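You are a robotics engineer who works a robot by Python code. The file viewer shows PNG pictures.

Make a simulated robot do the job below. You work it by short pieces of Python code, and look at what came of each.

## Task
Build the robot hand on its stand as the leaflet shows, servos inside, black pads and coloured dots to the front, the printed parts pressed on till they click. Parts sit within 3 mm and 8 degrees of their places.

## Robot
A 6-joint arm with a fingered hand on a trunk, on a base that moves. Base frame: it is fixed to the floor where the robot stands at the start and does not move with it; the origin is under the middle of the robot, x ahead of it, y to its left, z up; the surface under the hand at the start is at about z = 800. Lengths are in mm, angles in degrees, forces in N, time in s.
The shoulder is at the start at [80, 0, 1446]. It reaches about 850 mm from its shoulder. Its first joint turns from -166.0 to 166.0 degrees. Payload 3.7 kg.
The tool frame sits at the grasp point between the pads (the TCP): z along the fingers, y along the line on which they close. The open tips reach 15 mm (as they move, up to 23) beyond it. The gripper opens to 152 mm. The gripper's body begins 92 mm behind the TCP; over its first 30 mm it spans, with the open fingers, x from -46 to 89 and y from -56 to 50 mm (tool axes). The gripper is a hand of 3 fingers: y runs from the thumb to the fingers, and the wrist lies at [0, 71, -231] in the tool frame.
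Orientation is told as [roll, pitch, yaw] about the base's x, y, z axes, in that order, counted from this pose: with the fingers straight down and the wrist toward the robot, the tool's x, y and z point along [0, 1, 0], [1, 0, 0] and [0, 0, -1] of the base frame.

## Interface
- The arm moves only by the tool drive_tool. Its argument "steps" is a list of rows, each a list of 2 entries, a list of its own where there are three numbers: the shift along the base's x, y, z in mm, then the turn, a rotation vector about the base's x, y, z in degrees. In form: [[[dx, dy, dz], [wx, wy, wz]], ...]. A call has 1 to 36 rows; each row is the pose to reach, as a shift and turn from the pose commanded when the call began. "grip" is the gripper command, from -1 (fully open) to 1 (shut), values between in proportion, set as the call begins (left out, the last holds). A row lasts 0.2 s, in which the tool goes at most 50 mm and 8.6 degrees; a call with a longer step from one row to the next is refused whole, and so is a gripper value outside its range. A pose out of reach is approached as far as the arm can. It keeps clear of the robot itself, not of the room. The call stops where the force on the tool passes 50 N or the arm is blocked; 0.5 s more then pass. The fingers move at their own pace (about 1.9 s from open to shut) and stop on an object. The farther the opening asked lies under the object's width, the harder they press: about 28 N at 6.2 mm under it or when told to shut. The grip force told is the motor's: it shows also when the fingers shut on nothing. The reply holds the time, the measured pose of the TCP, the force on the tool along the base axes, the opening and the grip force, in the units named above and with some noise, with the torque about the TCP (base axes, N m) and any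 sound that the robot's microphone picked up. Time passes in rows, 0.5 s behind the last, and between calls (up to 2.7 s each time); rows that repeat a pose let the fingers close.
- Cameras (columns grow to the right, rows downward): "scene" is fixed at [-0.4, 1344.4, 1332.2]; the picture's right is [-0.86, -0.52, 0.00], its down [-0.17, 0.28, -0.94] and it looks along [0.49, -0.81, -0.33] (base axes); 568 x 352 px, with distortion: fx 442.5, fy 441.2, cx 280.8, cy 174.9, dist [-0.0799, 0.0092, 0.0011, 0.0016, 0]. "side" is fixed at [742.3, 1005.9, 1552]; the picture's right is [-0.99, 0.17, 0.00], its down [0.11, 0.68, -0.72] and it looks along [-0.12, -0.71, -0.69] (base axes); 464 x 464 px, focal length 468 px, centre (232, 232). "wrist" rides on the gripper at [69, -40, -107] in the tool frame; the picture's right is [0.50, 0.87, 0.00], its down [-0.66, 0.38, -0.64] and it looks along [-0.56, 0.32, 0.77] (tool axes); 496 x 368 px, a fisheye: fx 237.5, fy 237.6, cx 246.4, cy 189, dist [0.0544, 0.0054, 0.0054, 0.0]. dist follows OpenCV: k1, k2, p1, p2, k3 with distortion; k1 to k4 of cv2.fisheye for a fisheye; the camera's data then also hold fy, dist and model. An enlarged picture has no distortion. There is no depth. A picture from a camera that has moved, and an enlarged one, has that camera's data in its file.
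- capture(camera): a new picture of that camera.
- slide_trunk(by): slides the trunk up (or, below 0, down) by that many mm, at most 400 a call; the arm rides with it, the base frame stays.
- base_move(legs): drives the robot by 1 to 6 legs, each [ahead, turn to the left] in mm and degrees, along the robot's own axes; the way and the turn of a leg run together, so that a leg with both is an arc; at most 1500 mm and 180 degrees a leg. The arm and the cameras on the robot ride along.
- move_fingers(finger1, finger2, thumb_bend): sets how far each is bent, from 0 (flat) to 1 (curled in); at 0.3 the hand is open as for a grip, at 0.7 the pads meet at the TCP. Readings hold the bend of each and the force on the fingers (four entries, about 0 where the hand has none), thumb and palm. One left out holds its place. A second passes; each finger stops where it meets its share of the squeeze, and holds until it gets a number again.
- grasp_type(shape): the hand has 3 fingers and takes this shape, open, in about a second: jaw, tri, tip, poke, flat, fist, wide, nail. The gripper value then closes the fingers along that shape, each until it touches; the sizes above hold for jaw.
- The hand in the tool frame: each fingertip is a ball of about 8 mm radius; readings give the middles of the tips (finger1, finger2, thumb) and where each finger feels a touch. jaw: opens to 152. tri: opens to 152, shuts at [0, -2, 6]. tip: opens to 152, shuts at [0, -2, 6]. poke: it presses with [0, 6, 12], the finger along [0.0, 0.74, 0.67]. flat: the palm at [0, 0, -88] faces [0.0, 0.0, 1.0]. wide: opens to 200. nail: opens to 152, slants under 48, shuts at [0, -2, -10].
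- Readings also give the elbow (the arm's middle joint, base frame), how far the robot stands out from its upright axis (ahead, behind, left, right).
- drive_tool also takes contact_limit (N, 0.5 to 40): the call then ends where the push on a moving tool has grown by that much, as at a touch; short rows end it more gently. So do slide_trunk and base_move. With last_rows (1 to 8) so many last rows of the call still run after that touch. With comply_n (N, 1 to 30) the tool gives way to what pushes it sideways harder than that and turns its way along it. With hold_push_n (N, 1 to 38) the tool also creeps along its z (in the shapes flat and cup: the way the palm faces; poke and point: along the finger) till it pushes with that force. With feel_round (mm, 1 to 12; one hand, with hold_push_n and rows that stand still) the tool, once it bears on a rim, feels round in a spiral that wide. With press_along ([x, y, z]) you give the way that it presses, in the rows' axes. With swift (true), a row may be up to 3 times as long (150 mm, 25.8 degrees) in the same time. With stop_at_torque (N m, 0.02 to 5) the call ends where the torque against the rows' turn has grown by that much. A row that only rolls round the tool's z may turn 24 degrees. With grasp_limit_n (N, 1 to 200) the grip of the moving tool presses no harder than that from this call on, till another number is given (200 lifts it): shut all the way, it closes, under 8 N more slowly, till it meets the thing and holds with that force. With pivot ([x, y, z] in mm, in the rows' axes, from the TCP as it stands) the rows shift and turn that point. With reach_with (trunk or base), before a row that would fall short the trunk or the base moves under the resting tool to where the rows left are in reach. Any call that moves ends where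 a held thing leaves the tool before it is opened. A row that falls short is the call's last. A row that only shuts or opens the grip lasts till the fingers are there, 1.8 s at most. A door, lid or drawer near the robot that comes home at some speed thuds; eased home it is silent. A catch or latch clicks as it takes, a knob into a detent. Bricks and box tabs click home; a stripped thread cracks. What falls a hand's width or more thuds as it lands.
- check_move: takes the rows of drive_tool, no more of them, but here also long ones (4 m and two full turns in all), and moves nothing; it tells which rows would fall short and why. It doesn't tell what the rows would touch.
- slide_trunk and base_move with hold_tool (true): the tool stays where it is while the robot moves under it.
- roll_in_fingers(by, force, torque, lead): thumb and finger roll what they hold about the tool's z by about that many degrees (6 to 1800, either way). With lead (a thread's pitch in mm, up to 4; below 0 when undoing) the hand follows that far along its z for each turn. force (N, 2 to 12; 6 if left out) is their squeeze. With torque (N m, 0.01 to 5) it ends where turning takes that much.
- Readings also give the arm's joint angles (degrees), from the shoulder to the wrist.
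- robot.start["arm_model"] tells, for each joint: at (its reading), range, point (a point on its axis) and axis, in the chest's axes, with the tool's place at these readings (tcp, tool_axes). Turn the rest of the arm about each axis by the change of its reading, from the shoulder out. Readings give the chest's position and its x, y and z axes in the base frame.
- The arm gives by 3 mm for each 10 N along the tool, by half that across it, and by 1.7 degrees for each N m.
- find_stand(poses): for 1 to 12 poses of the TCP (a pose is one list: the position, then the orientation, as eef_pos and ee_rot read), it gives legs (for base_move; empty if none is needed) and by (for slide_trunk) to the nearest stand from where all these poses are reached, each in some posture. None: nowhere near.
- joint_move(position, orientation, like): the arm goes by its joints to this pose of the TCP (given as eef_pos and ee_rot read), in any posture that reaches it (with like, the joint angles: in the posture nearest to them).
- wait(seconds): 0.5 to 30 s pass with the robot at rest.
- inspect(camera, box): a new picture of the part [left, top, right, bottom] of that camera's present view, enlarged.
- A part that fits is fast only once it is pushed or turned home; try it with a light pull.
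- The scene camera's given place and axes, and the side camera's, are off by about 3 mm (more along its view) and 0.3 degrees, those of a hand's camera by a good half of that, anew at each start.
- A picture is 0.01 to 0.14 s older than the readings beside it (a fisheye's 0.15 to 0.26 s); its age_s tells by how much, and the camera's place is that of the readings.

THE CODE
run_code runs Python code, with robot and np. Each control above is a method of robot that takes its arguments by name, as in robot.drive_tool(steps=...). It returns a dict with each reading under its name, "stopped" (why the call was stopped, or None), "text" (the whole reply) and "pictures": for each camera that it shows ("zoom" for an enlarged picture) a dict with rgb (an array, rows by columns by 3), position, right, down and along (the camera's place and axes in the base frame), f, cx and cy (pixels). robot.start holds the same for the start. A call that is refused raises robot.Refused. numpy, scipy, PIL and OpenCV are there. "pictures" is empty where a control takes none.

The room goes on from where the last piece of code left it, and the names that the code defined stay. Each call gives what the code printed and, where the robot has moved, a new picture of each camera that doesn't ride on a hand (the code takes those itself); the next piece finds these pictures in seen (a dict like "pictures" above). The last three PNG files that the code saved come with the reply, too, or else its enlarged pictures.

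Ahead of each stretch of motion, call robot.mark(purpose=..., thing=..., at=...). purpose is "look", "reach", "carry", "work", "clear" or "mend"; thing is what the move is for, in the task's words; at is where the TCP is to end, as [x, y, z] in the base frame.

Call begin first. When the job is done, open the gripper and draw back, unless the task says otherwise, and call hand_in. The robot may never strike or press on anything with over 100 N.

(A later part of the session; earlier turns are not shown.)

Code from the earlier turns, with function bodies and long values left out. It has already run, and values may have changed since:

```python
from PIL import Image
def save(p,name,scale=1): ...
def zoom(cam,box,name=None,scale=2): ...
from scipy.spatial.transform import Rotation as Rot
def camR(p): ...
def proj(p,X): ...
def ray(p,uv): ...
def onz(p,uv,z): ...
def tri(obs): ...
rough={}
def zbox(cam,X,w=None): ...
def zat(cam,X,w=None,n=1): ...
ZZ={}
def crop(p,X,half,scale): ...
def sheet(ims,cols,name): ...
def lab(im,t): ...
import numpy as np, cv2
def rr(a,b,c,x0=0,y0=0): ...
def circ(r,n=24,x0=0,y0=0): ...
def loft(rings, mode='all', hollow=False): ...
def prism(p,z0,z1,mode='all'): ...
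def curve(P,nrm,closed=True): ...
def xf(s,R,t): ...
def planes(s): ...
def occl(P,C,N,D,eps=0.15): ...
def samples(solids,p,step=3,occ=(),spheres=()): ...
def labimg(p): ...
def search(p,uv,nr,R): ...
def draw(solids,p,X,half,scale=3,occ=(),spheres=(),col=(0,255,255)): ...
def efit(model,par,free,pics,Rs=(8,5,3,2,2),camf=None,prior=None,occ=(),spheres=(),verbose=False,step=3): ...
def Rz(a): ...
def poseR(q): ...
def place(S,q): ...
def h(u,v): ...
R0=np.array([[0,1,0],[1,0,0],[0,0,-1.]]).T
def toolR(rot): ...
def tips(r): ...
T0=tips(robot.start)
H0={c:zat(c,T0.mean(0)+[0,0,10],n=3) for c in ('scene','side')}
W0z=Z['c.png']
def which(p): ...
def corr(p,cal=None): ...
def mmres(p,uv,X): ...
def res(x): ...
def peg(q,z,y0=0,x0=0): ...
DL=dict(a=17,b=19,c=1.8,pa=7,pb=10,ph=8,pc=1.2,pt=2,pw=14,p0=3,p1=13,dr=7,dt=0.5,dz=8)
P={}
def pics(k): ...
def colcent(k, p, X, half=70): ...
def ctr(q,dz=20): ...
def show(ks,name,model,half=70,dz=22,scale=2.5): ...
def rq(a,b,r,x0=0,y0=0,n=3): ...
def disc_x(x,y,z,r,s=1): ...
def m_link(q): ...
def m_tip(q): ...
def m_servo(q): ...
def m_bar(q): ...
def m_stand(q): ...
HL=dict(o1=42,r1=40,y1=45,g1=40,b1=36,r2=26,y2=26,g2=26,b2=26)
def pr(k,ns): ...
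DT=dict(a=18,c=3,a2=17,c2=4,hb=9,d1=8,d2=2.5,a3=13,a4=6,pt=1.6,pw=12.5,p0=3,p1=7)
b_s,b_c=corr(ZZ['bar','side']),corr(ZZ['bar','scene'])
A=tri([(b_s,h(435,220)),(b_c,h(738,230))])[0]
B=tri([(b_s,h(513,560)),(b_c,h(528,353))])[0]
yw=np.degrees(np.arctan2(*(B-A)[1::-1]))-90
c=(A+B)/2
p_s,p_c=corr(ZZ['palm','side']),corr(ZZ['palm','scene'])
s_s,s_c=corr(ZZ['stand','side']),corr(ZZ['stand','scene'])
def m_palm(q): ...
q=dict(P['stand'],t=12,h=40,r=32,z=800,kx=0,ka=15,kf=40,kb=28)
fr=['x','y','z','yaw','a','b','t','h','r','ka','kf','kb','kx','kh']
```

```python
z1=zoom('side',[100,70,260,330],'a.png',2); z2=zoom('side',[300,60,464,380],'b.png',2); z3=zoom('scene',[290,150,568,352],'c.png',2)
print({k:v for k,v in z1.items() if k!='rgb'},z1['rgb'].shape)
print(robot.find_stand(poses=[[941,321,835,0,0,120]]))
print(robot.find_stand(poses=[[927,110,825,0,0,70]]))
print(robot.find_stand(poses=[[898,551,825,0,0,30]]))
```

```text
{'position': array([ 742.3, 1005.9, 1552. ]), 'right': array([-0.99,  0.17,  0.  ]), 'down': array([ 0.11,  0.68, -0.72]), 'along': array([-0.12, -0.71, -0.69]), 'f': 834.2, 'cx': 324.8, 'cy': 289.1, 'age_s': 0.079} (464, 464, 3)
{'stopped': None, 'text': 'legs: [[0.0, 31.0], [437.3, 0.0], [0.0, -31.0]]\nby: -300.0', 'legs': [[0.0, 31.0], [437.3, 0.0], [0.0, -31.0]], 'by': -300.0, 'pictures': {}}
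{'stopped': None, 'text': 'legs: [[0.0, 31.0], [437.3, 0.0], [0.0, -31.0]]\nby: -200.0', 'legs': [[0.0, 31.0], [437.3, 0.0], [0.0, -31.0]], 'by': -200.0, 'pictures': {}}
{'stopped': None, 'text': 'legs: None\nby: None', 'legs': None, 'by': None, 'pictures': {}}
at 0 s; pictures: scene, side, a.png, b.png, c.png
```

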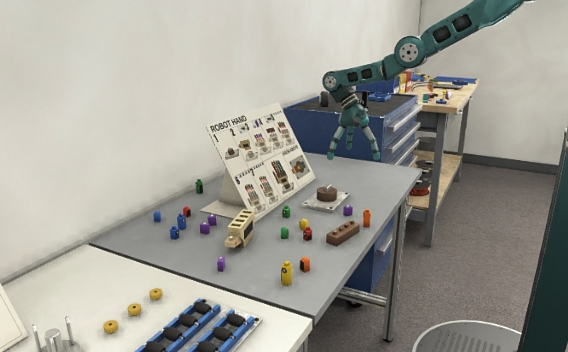

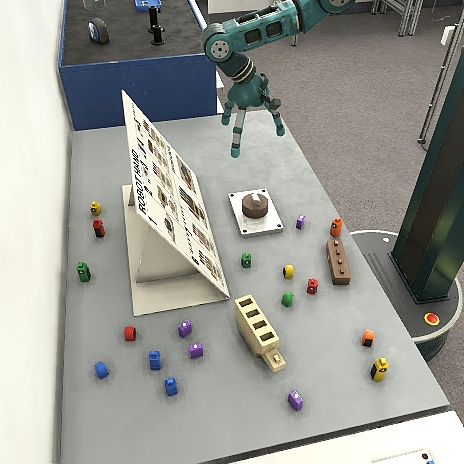

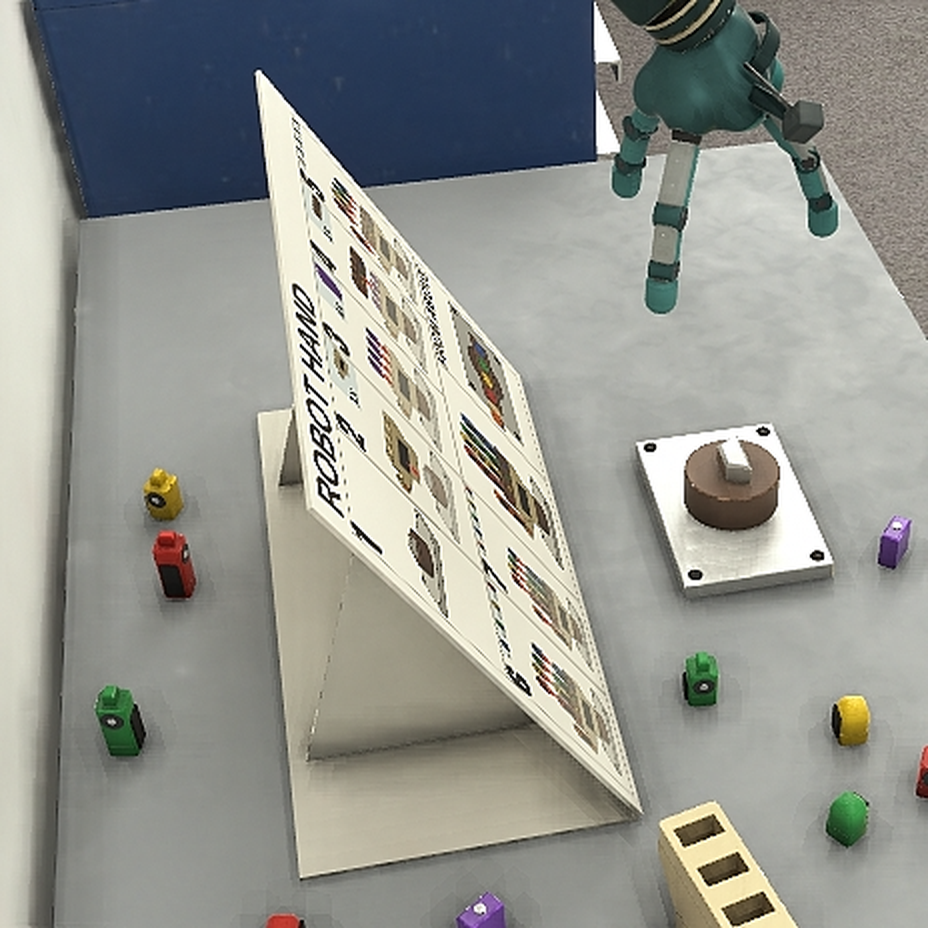

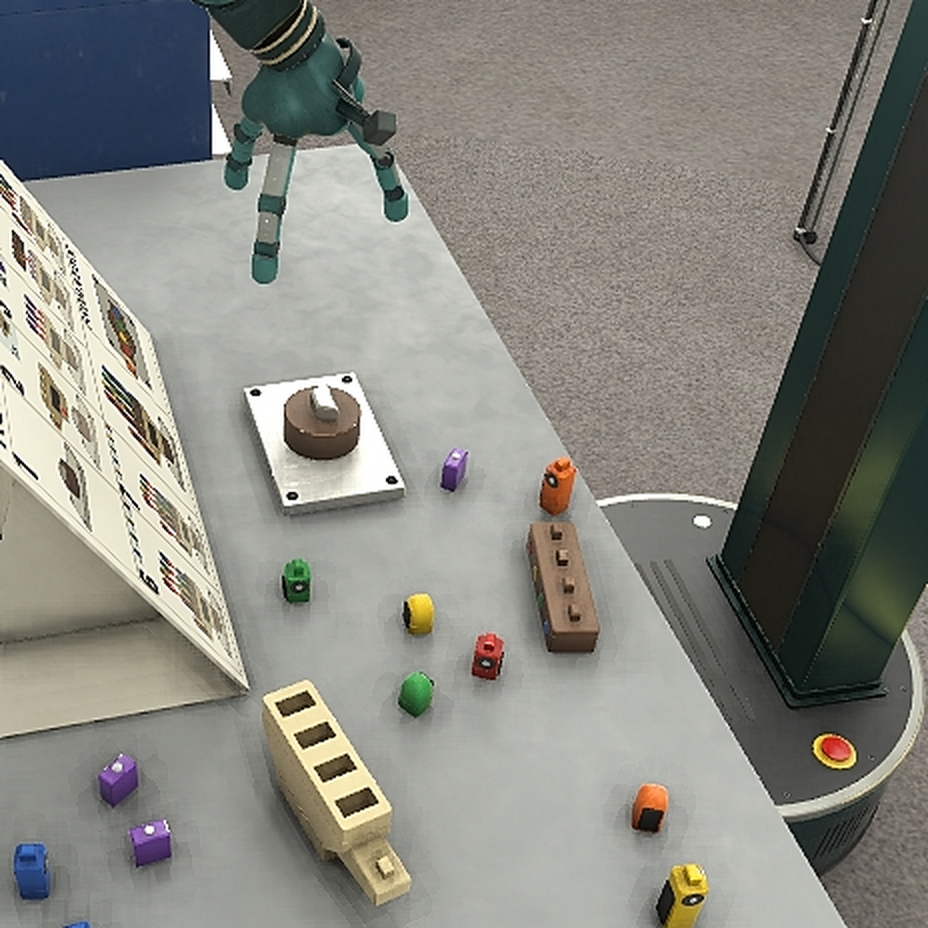

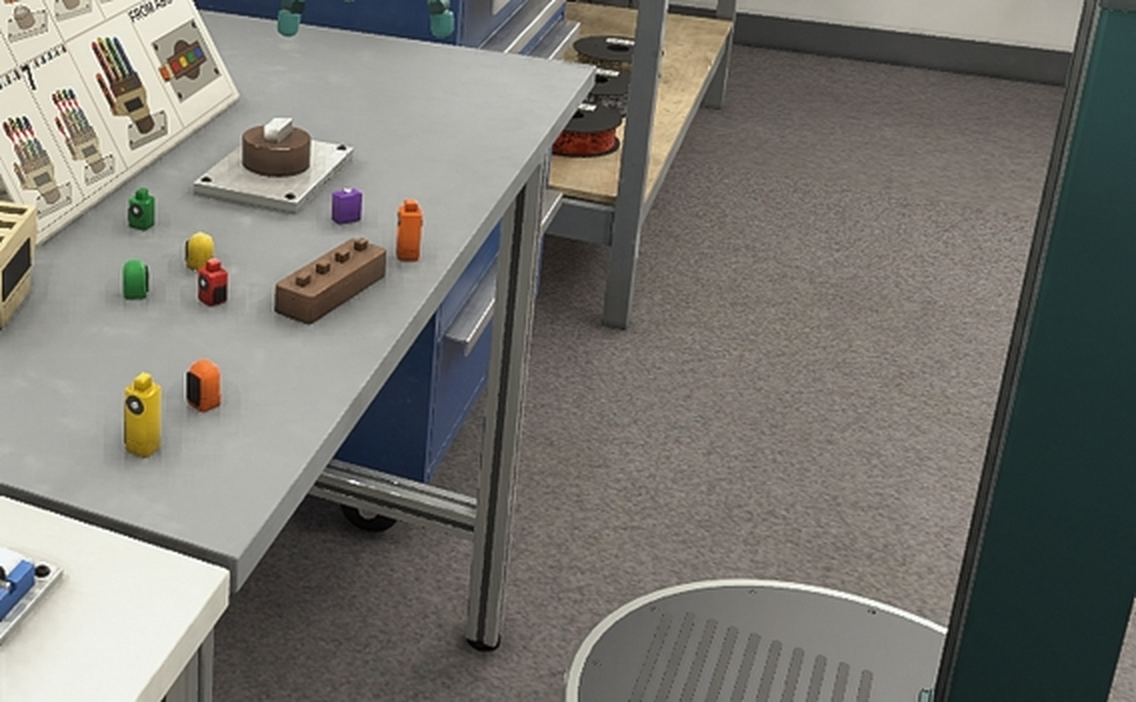

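```python
c1,c2,c3=corr(z1),corr(z2),corr(z3)
zs=corr(robot.inspect(camera='scene',box=[200,95,325,225])['pictures']['zoom'])
print('leaf TL',tri([(c1,h(310,513)),(zs,(131,82))])); print('leaf TR',tri([(c1,h(259,70)),(zs,(327,21))])); print('leaf BR',tri([(c1,h(521,375)),(zs,(428,222))])); print('leaf BL',onz(c1,h(642,812),803))
print('leaf base',onz(c1,h(301,876),803),onz(c1,h(258,412),803))
print('table back',onz(c1,h(80,220),801),onz(c1,h(55,900),801))
print('table front',onz(c3,h(594,66),801),onz(c3,h(240,558),801))
print('leg foot',onz(c3,h(483,645),0))
for v in [(568,690),(600,622),(680,587),(760,581),(860,595),(945,627)]: print('base rim',v,[onz(c3,h(*v),z)[:2] for z in (200,250,300)])
for v in [(600,500),(700,500),(920,690),(880,775),(785,820),(710,558),(788,705),(886,694)]: print('side base',v,[onz(c2,h(*v),z)[:2] for z in (200,250,300)])
print(tri([(c3,h(752,592)),(c2,h(650,505))]))
W0=robot.capture(camera='wrist')['pictures']['wrist']
zoom('scene',[400,0,568,352],'a.png',2); zoom('side',[330,0,464,200],'b.png',2); zoom('scene',[230,280,430,352],'c.png',2)
```

```text
leaf TL (array([ 799.45,  436.6 , 1066.62]), [1.781273648925004, 1.7812736489249932])
leaf TR (array([ 824.1 ,   11.43, 1065.3 ]), [0.21122660407415852, 0.21122660407426908])
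leaf BR (array([672.89,   4.57, 807.81]), [0.7716418089235373, 0.7716418089236584])
leaf BL [649.74 421.22 803.  ]
leaf base [841.6  434.42 803.  ] [866.53  12.51 803.  ]
table back [1015.97 -280.29  801.  ] [974.03 427.13 801.  ]
table front [ 377.37 -307.97  801.  ] [317.26 704.11 801.  ]
leg foot [ 431.73 -262.05    0.  ]
base rim (568, 690) [array([266.42,   0.88]), array([254.83,  60.18]), array([243.24, 119.49])]
base rim (600, 622) [array([ 265.  , -127.27]), array([253.46, -62.3 ]), array([241.93,   2.66])]
base rim (680, 587) [array([ 199.71, -238.55]), array([ 191.07, -168.66]), array([182.42, -98.78])]
base rim (760, 581) [array([ 120.45, -298.87]), array([ 115.31, -226.32]), array([ 110.16, -153.78])]
base rim (860, 595) [array([  15.61, -331.85]), array([  15.1 , -257.85]), array([  14.59, -183.84])]
base rim (945, 627) [array([ -73.53, -320.17]), array([ -70.1 , -246.68]), array([ -66.67, -173.19])]
side base (600, 500) [array([  19.36, -307.86]), array([  46.08, -259.24]), array([  72.79, -210.63])]
side base (700, 500) [array([-123.28, -284.23]), array([ -91.3 , -236.49]), array([ -59.31, -188.75])]
side base (920, 690) [array([-259.08,   89.73]), array([-222.08,  123.66]), array([-185.08,  157.58])]
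side base (880, 775) [array([-146.32,  200.73]), array([-113.49,  230.55]), array([-80.65, 260.38])]
side base (785, 820) [array([ -7.  , 240.76]), array([ 20.69, 269.11]), array([ 48.38, 297.46])]
side base (710, 558) [array([ -90.74, -171.87]), array([ -59.96, -128.28]), array([-29.18, -84.69])]
side base (788, 705) [array([-84.39,  84.73]), array([-53.84, 118.84]), array([-23.29, 152.96])]
side base (886, 694) [array([-213.64,   88.63]), array([-178.32,  122.6 ]), array([-143.  ,  156.57])]
(array([ 93.79, -56.2 , 392.56]), [36.24245451397866, 36.24245451397852])
at 0 s; pictures: a.png, b.png, c.png
```

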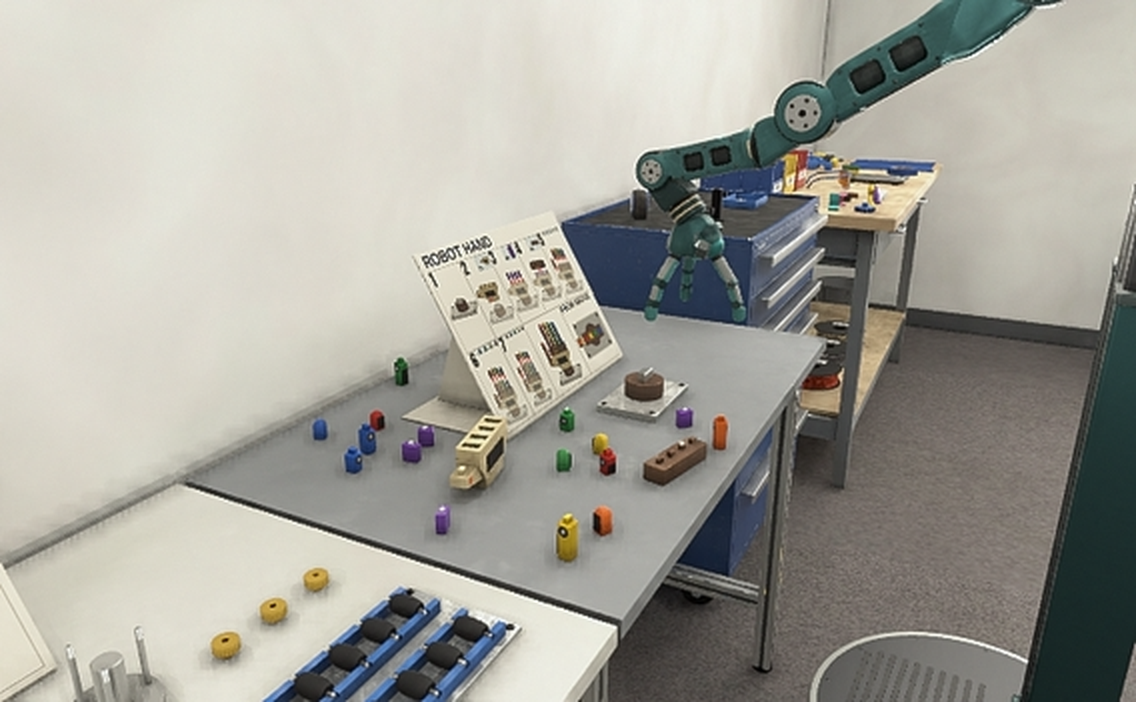

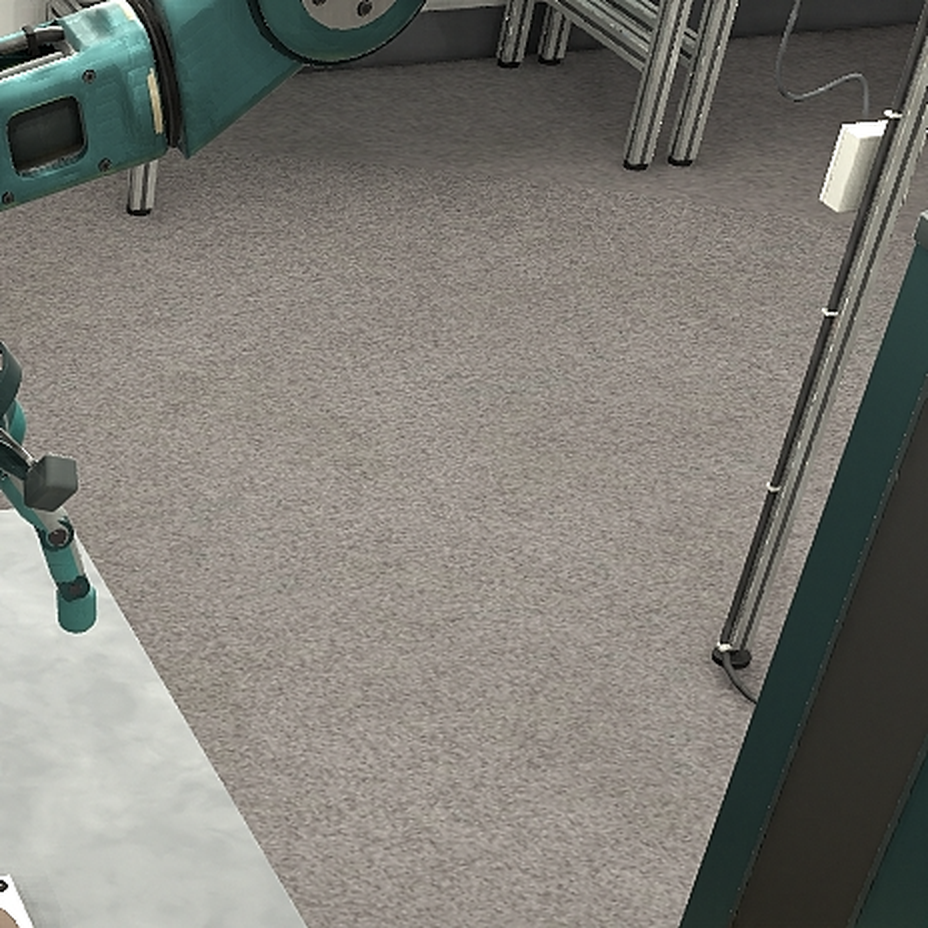

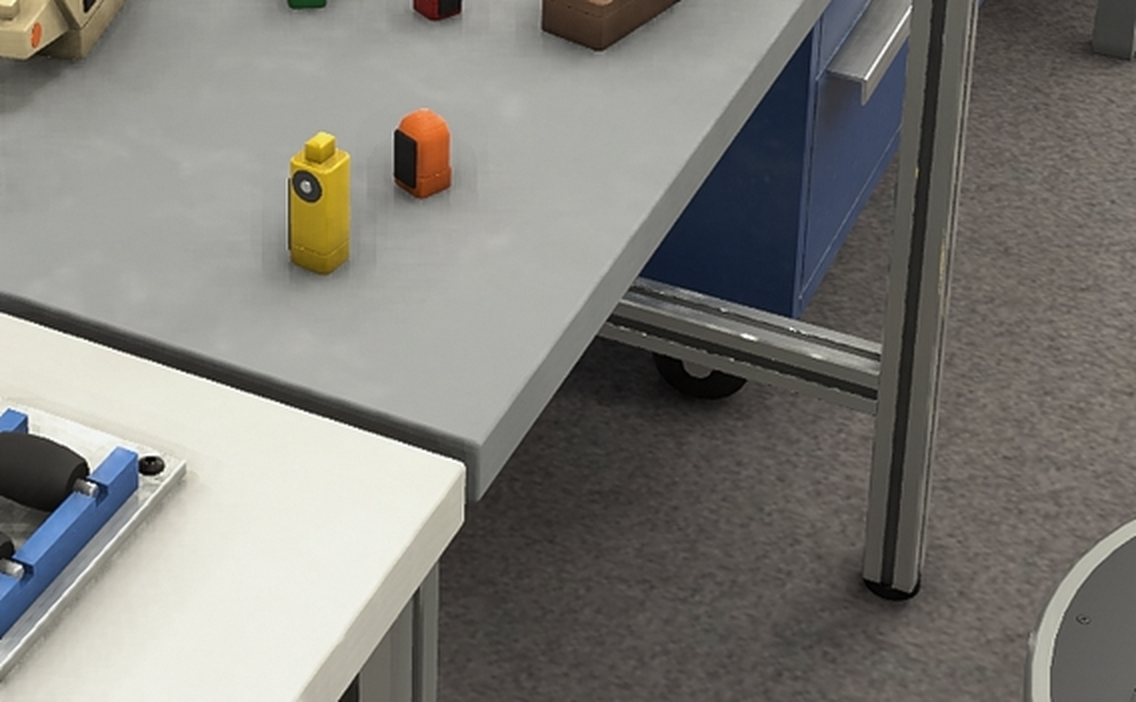

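```python
Rt=toolR(robot.start['ee_rot']); p0=np.array(robot.start['eef_pos'])
HS={c:corr(zat(c,[570,12,1040],w=w,n=2)) for c,w in (('scene',200),('side',150))}
def gridover(p,step=20):
    im=cv2.resize(p['rgb'],None,fx=2,fy=2,interpolation=cv2.INTER_CUBIC)
    for y in range(-100,161,step):
        for z in range(-300,21,step):
            u=proj(p,p0+Rt@[0,y,z])[0]*2+.5; cv2.circle(im,tuple(u.round().astype(int)),3 if (y%100==0 or z%100==0) else 1,(255,255,0) if y%100==0 and z%100==0 else (255,0,0),-1)
    return im
Image.fromarray(gridover(HS['side'])).save('a.png'); Image.fromarray(gridover(HS['scene'])).save('b.png')
hs=corr(H0['side'])
def ony(p,uv,y): d=ray(p,uv); return p['position']+d*(y-p['position'][1])/d[1]
for v in [(868,421),(824,286)]: print((ony(hs,h(*v),12+9)-p0)@Rt)
print((tri([(corr(crop(H0['scene'],T0[2],50,4)),(255,105)),(hs,h(868,421))])[0]-p0)@Rt)
zz=zoom('scene',[380,0,568,180],'c.png',2)
```

```text
[  9.14 -80.97 -17.  ]
[  9.12 -69.5  -49.16]
[  7.71 -81.39 -16.12]
at 0 s; pictures: a.png, b.png, c.png
```

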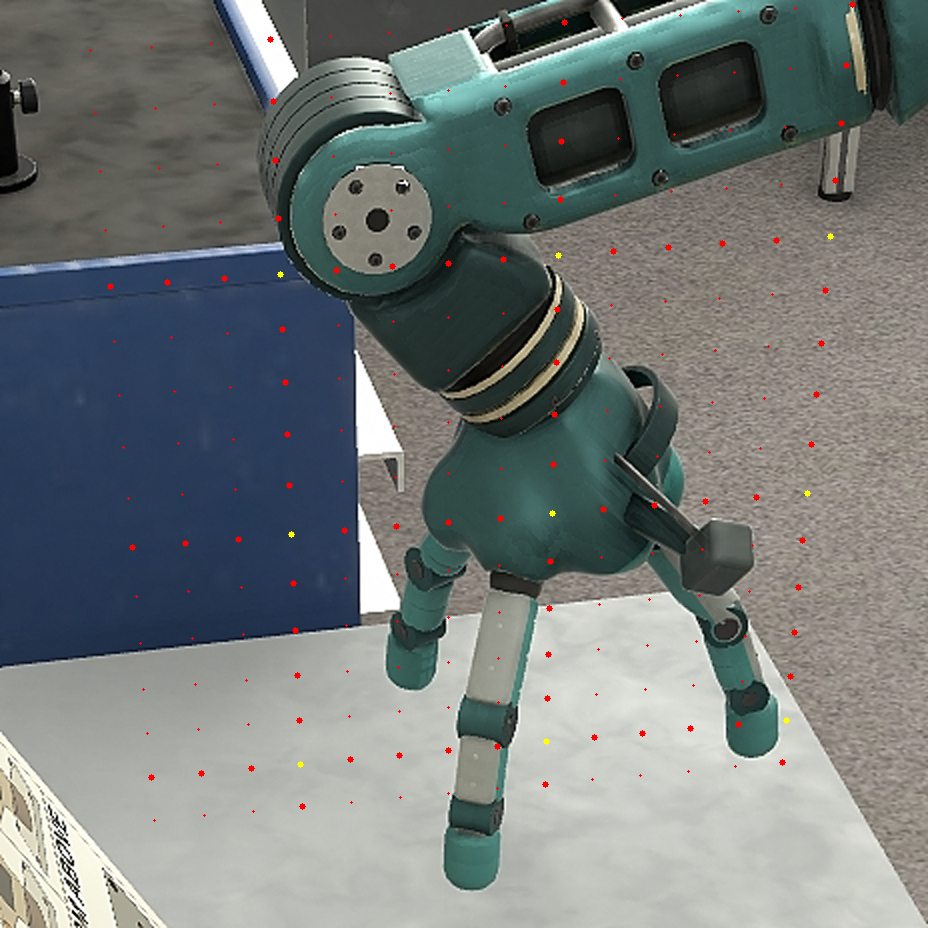

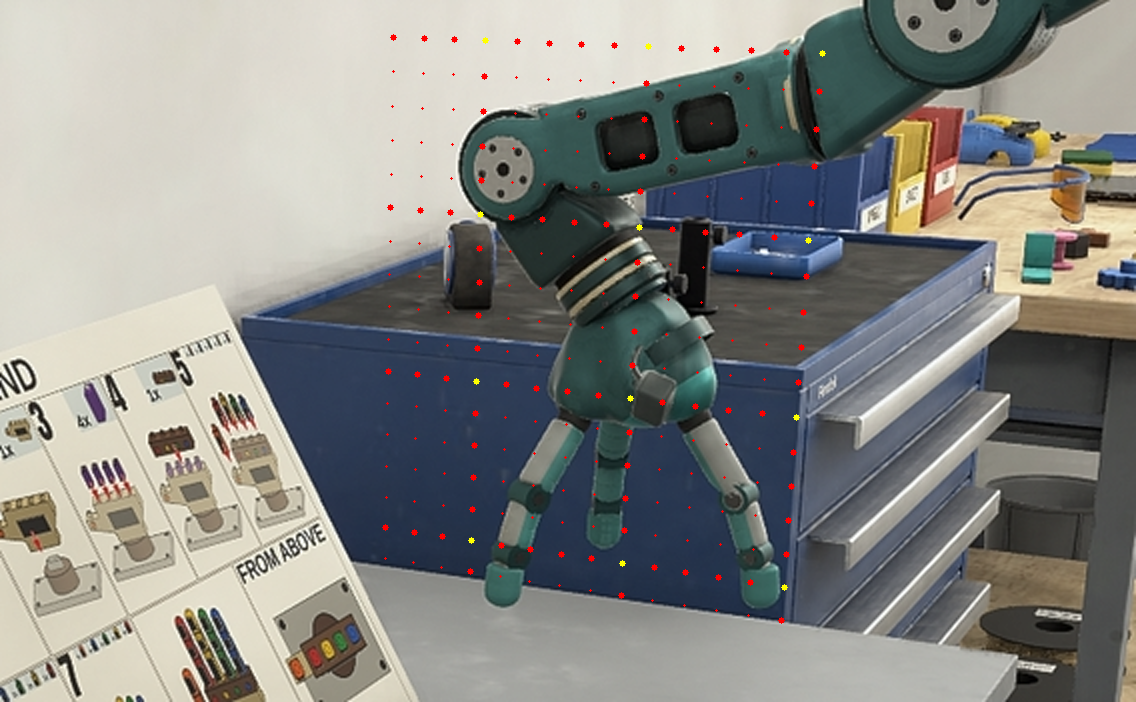

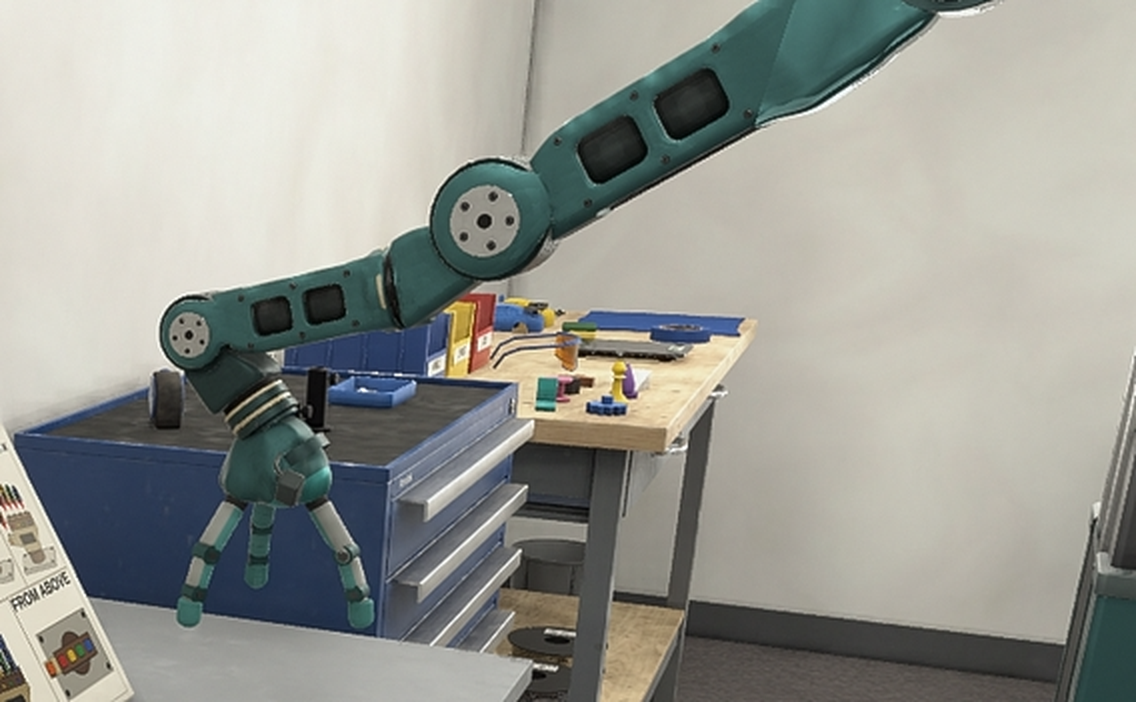

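```python
c=corr(zz)
A=onz(c,h(690,631),0);B=onz(c,h(1058,676),0);print(A,B,np.degrees(np.arctan2(*(A-B)[1::-1])))
u=np.array([np.cos(np.radians(3.3)),np.sin(np.radians(3.3)),0]); v=np.array([-u[1],u[0],0])
for px_ in [(540,2),(525,150)]:
    d=ray(c,h(*px_)); t=((A@v+B@v)/2-12-c['position']@v)/(d@v); X=c['position']+t*d; print(X,'wall u',X@u)
print('table back u',np.array([1015.97,-280.29,801])@u,np.array([974.03,427.13,801])@u,'front',np.array([377.37,-307.97,0])@u,np.array([317.26,704.11,0])@u)
zoom('side',[40,90,110,160],'a.png',2); zoom('scene',[60,215,154,273],'b.png',2); zoom('wrist',[310,260,450,368],'c.png',2)
AM=robot.start['arm_model']; print(np.array(AM['point']))
print(robot.check_move(steps=[[[0,0,0],[0,0,160]]])['text'])
print(robot.check_move(steps=[[[0,0,0],[0,0,-179]]])['text'])
```

```text
[  633.89 -3275.43     0.  ] [ -222.92 -3336.94     0.  ] 4.106147487199796
[ 1193.23 -3261.25  1605.57] wall u 1003.518716900841
[ 1196.14 -3261.08  1244.19] wall u 1006.4308309876438
table back u 998.1507143088572 997.002202471802 front 359.0162579528979 357.2653317614675
[[  79.9    0.    98.3]
 [  79.9    0.     0.1]
 [ 158.6    1.8  -65.4]
 [ 364.7    6.4 -191.2]
 [ 436.6    8.  -246.6]
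 [ 608.6   11.9 -292.1]
 [ 563.7   11.9 -345.7]]
every row is in reach
fingertips at the last pose, as now bent (base frame): [[474.0, -42.0, 917.0], [523.0, 95.0, 917.0], [617.0, -17.0, 917.0]]
would fall short: row 1 (row 1: joint 6 at its end (1 is at the shoulder); short by 1.0 mm and 6.0 degrees; no clear posture reaches the last pose from here; it does with the tool turned by [-10.0, -11.0, 0.0] degrees about the base axes; with reach_with the robot looks for a place from which the rows are in reach)
fingertips at the last pose, as now bent (base frame): [[497.0, -62.0, 917.0], [495.0, 84.0, 917.0], [622.0, 13.0, 917.0]]
at 0 s; pictures: scene, side, a.png, b.png, c.png
```

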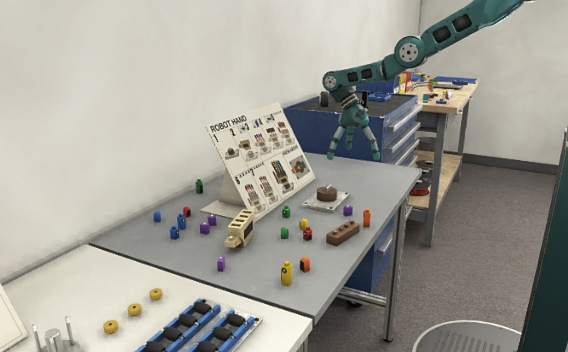

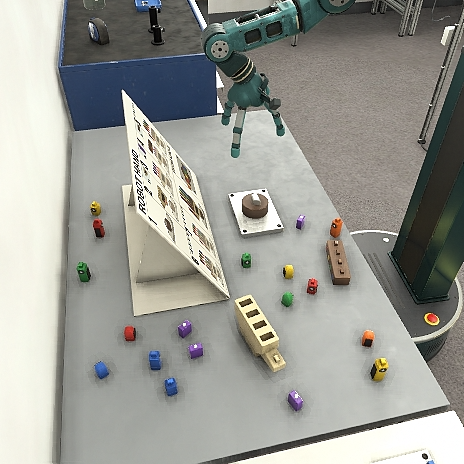

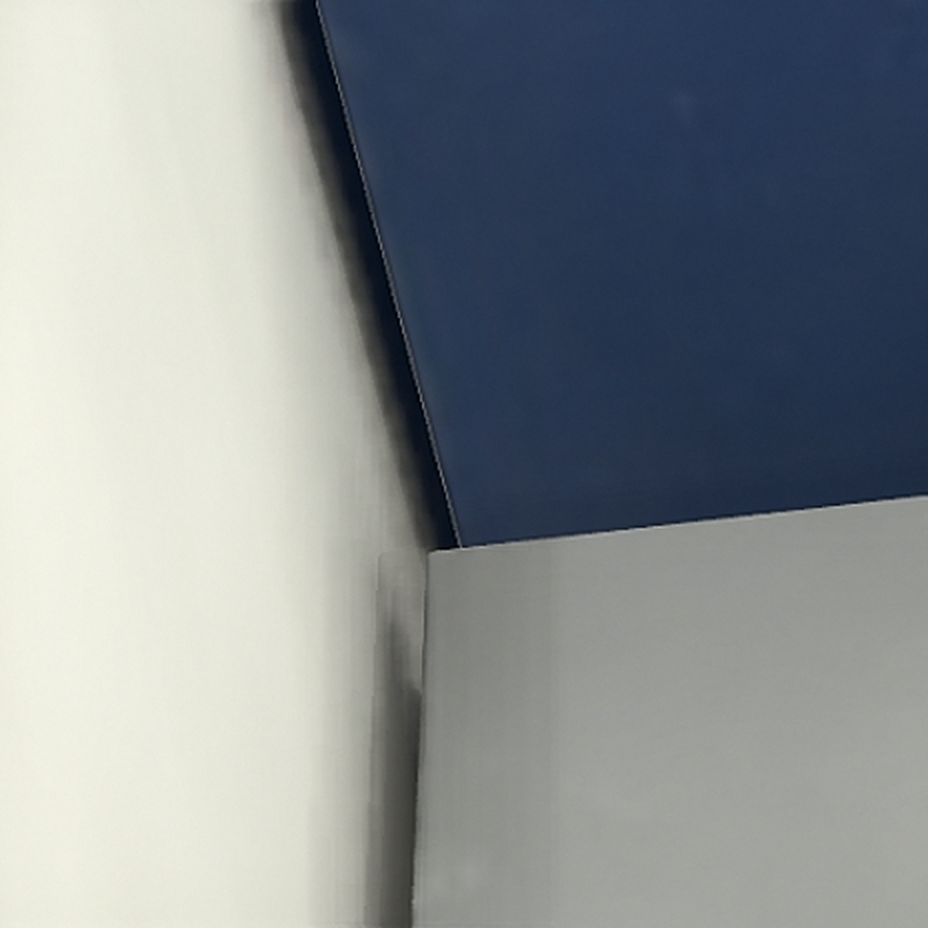

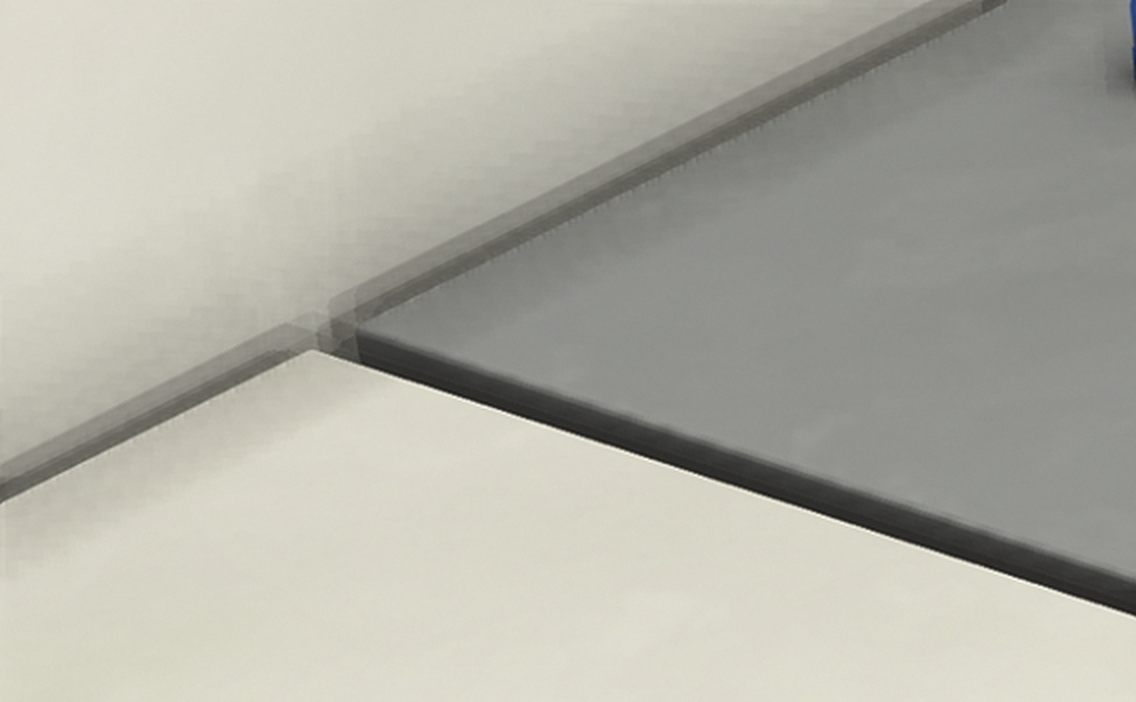

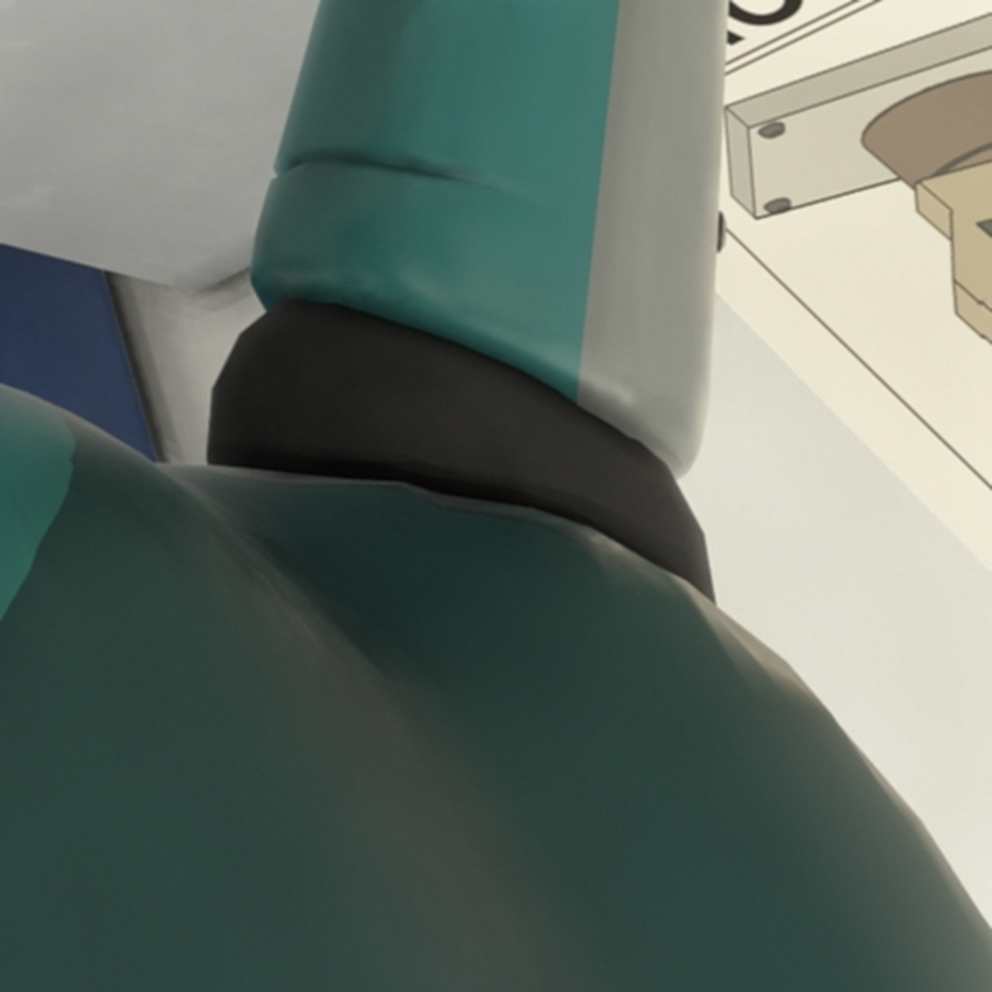

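```python
src2=r'''
def Ry(a): return Rot.from_euler('y',a,degrees=True).as_matrix()
def Rx(a): return Rot.from_euler('x',a,degrees=True).as_matrix()
_q=AM['at']; _Rf=Rz(-_q[0])@Ry(-(_q[1]+_q[3]-90)); ROFF=(_Rf@Rx(_q[4])@Ry(-_q[5])@Rx(_q[6])).T@np.array(AM['tool_axes']).T
WOFF=np.array([0,70.6,-230.6]); L1,L2=343.1,264.0
def TR(yaw,tilt=None):
    R=Rz(yaw)@R0
    return R if tilt is None else Rot.from_rotvec(np.radians([tilt[0],tilt[1],0])).as_matrix()@R
def ik(p,R,B):
    # B=(x,y,heading,shoulder z)
    W=np.array(p)+R@WOFF; Rb=Rz(B[2]); S=np.array([B[0],B[1],B[3]])+Rb@[79.9,0,0]; w=Rb.T@(W-S)
    az=np.degrees(np.arctan2(w[1],w[0])); rho=np.hypot(w[0],w[1]); d=np.hypot(rho,w[2]); ln=np.degrees(np.arctan2(w[2],rho))
    dd=min(d,L1+L2-1e-3); a1=np.degrees(np.arccos(np.clip((L1**2+dd**2-L2**2)/(2*L1*dd),-1,1))); a2=np.degrees(np.arccos(np.clip((L2**2+dd**2-L1**2)/(2*L2*dd),-1,1)))
    j2=ln-a1+84.1; j4=a1+a2+13.55; Rf=Rb@Rz(az)@Ry(-(j2+j4-90)); M=Rf.T@R@ROFF.T
    j6=-np.degrees(np.arccos(np.clip(M[0,0],-1,1))); j5=np.degrees(np.arctan2(M[1,0],-M[2,0])); N=(Rx(j5)@Ry(-j6)).T@M; j7=np.degrees(np.arctan2(N[2,1],N[1,1]))
    E=S+Rb@Rz(az)@[L1*np.cos(np.radians(ln-a1)),0,L1*np.sin(np.radians(ln-a1))]
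    mg=min(164-abs(az),j2+66,124-j2,147-j4,164-abs(j5),j6+115,172-abs(j7),(L1+L2-d),-j6-8)
    return dict(j=np.array([-az,j2,j4,j5,j6,j7]),W=W,E=E,S=S,f=Rf[:,0],d=d,mg=mg)
FD=np.array([[.866,.5,0],[-.866,.5,0],[0,-1,0]])
def fing(r):
    t=(r-18)/66; zt=10+(6-10)*t+5*4*t*(1-t)*(t>0)
    return np.array([[36,-100],[42+27.5*t,-42-7*t],[28+53*t,-10-7*t],[r,zt]])
def handsph(p,R,r=26):
    L=[];F=fing(r)
    for d in FD:
        for i in range(3):
            for t in (0,.25,.5,.75,1):
                a=F[i]*(1-t)+F[i+1]*t; L.append(np.r_[d*a[0]+[0,0,a[1]],(11 if i<2 else 10-2*t)])
        L.append(np.r_[d*32+[0,0,-108],24])
    L+=[[0,0,-115,38],[0,12,-160,34],[0,30,-182,34],[0,50,-207,34],[69,-40,-107,19],[50,-29,-115,14],[0,-35,-140,18]]
    L=np.array(L,float); L[:,:3]=L[:,:3]@R.T+p; return L
def armsph(k):
    L=[np.r_[k['W'],36]]+[np.r_[k['W']-k['f']*s,31] for s in range(20,241,20)]+[np.r_[k['E'],52]]+[np.r_[k['E']+(k['S']-k['E'])*t,42] for t in np.linspace(.15,1,7)]
    return np.array(L)
UU=np.array([np.cos(np.radians(3.3)),np.sin(np.radians(3.3)),0]); VV=np.array([-UU[1],UU[0],0])
LEAF=np.array([[673,1067,],[826,1067],[868,801]],float)
def d_leaf(X):
    u=X@UU; v=X@VV; z=X[:,2]; Pg=np.array([[671,801],[671,810],[821,1069],[828,1065],[826,1030],[868,801]],float); Q=np.c_[u,z]; dm=np.full(len(X),1e9); ins=np.ones(len(X),bool)
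    import matplotlib.path as mp
    for a,b in zip(Pg,np.roll(Pg,-1,0)):
        t=np.clip((Q-a)@(b-a)/((b-a)@(b-a)),0,1); dm=np.minimum(dm,np.linalg.norm(Q-a-t[:,None]*(b-a),axis=1))
    dm=np.where(np.array([cv2.pointPolygonTest(Pg.astype(np.float32),(float(a),float(b)),False)>0 for a,b in Q]),0,dm)
    return np.hypot(dm,np.maximum(0,np.maximum(-38-v,v-391)))
def d_box(X,c,hw,yaw):
    q=np.abs((X-c)@Rz(yaw))-hw; return np.linalg.norm(np.maximum(q,0),axis=1)+np.minimum(q.max(1),0)
def clear(p,R,B,r=26,boxes=()):
    k=ik(p,R,B); H=handsph(np.array(p,float),R,r); A=armsph(k); S=np.vstack([H,A]); X=S[:,:3]; rad=S[:,3]
    o=dict(leaf=(d_leaf(X)-rad).min(),wall=(1003-X@UU-rad).min(),table=(A[:,2]-A[:,3]-801).min())
    cb=np.array([B[0],B[1],900])+Rz(B[2])@[-125,0,0]; o['col']=(d_box(X,cb,np.array([70,128,900]),B[2])-rad)[:-3].min()
    for n,(c,hw,yaw) in boxes: o[n]=(d_box(X,c,hw,yaw)-rad).min()
    return k,o
'''.replace("    import matplotlib.path as mp\n","")
exec(src2); open('lib2.py','w').write(src2)
k=ik(p0,Rt,(0,0,0,1446)); print(k['j'],k['E'],robot.start['joint angles'])
print(np.array([[799.45,436.6,0],[824.1,11.43,0],[672.9,4.57,0],[649.7,421,0],[841.6,434.4,0]])@np.c_[UU,VV])
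def far(kk,B3,zg,show=6):
    q=P[kk]; res=[]
    for m in range(12):
        yaw=(q['yaw']+30*m+180)%360-180; best=None
        for tl in (-5,0,5,10,15):
            R=TR(yaw,(0,-tl)); p=np.array([q['x'],q['y'],zg])-R[:,2]*10
            for sz in range(1200,1481,10):
                k=ik(p,R,(*B3,sz))
                if k['mg']<4: continue
                k,o=clear(p,R,(*B3,sz)); s=min(o['leaf'],o['wall'])
                if best is None or s-abs(tl)*.3>best[0]: best=(s-abs(tl)*.3,tl,sz,o['leaf'],o['wall'],k['j'])
        if best: print(kk,'yaw',round(yaw),'place',round((yaw-q['yaw']+183.2+180)%360-180),'tilt',best[1],'sz',best[2],'leaf %.0f wall %.0f'%best[3:5],best[5].round())
for kk,zg in (('g1',832),('r1',832),('y2',820)): far(kk,(365,280,3.3),zg)
```

```text
[  -1.31   50.78   23.83    0.86 -114.61    1.28] [ 366.53    6.56 1257.53] [-1.3, 50.2, 0.0, 24.9, 0.9, -115.2, 1.4]
[[823.26 389.86]
 [823.39 -36.03]
 [672.05 -34.17]
 [672.86 382.9 ]
 [865.21 385.23]]
g1 yaw 170 place -177 tilt 0 sz 1460 leaf -10 wall -11 [  -3.   27.   49.  -17.  -38. -154.]
g1 yaw -160 place -147 tilt 5 sz 1460 leaf -21 wall -23 [  2.  22.  55.  21. -36. 148.]
g1 yaw -130 place -117 tilt 15 sz 1480 leaf -28 wall -19 [  6.  21.  49.  52. -41.  91.]
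g1 yaw -100 place -87 tilt 15 sz 1470 leaf -17 wall -18 [  8.  28.  42.  48. -61.  68.]
g1 yaw -70 place -57 tilt 15 sz 1450 leaf 3 wall 3 [  7.  35.  36.  38. -78.  50.]
g1 yaw -40 place -27 tilt 15 sz 1420 leaf 9 wall 5 [  4.  39.  37.  24. -94.  33.]
g1 yaw -10 place 3 tilt 15 sz 1400 leaf 10 wall 4 [   0.   42.   37.    8. -103.   12.]
g1 yaw 20 place 33 tilt 15 sz 1400 leaf 8 wall 5 [  -4.   42.   37.  -10. -103.  -12.]
g1 yaw 50 place 63 tilt 10 sz 1390 leaf -1 wall -1 [  -7.   43.   35.  -26. -100.  -37.]
g1 yaw 80 place 93 tilt 10 sz 1430 leaf 0 wall -0 [-10.  39.  33. -39. -82. -55.]
g1 yaw 110 place 123 tilt 5 sz 1450 leaf 6 wall 7 [-10.  37.  32. -46. -66. -77.]
g1 yaw 140 place 153 tilt 0 sz 1460 leaf 1 wall -3 [  -7.   33.   38.  -40.  -50. -109.]
r1 yaw 79 place -177 tilt -5 sz 1390 leaf -0 wall 4 [  6.  43.  34. -40. -89. -79.]
r1 yaw 109 place -147 tilt -5 sz 1450 leaf 13 wall 22 [  7.  39.  29. -42. -62. -96.]
r1 yaw 139 place -117 tilt -5 sz 1480 leaf 6 wall 21 [  10.   33.   34.  -34.  -42. -126.]
r1 yaw 169 place -87 tilt 15 sz 1480 leaf -34 wall 38 [ 17.  13.  60.  13. -19. 168.]
r1 yaw -161 place -57 tilt -5 sz 1460 leaf -7 wall -8 [ 19.  29.  45.  28. -49. 132.]
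r1 yaw -131 place -27 tilt 5 sz 1480 leaf -16 wall -8 [ 23.  31.  36.  49. -56.  85.]
r1 yaw -101 place 3 tilt 5 sz 1440 leaf -7 wall -7 [ 24.  36.  36.  42. -80.  67.]
r1 yaw -71 place 33 tilt 5 sz 1410 leaf 8 wall 14 [ 22.  44.  28.  32. -94.  46.]
r1 yaw -41 place 63 tilt 10 sz 1410 leaf 14 wall 33 [  20.   44.   29.   18. -101.   21.]
r1 yaw -11 place 93 tilt 10 sz 1400 leaf 7 wall 16 [  16.   45.   30.    1. -105.   -2.]
r1 yaw 19 place 123 tilt 5 sz 1370 leaf -4 wall -5 [  11.   46.   34.  -18. -111.  -28.]
r1 yaw 49 place 153 tilt 0 sz 1360 leaf -12 wall -7 [   8.   44.   39.  -33. -106.  -57.]
y2 yaw -22 place -177 tilt 15 sz 1360 leaf -8 wall 36 [  26.   47.   33.    5. -106.   -2.]
y2 yaw 8 place -147 tilt 10 sz 1340 leaf -6 wall 7 [  21.   50.   31.  -14. -107.  -26.]
y2 yaw 38 place -117 tilt 5 sz 1340 leaf -13 wall -2 [  18.   49.   30.  -30. -101.  -51.]
y2 yaw 68 place -87 tilt 0 sz 1360 leaf -10 wall 4 [ 15.  47.  30. -39. -87. -74.]
y2 yaw 98 place -57 tilt 0 sz 1410 leaf -7 wall 20 [ 16.  39.  34. -42. -65. -94.]
y2 yaw 128 place -27 tilt -5 sz 1430 leaf -2 wall 19 [  18.   39.   31.  -35.  -46. -124.]
y2 yaw -172 place 33 tilt -5 sz 1440 leaf -8 wall -3 [ 26.  39.  29.  28. -40. 133.]
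y2 yaw -142 place 63 tilt 0 sz 1420 leaf -20 wall -20 [ 30.  39.  33.  42. -60.  97.]
y2 yaw -112 place 93 tilt 5 sz 1390 leaf -23 wall -17 [ 32.  41.  34.  43. -80.  72.]
y2 yaw -82 place 123 tilt 5 sz 1340 leaf -18 wall -4 [  31.   48.   32.   34. -100.   53.]
y2 yaw -52 place 153 tilt 10 sz 1340 leaf -12 wall 24 [  29.   50.   28.   21. -106.   25.]
at 0 s; pictures: none, as the robot has not moved
```

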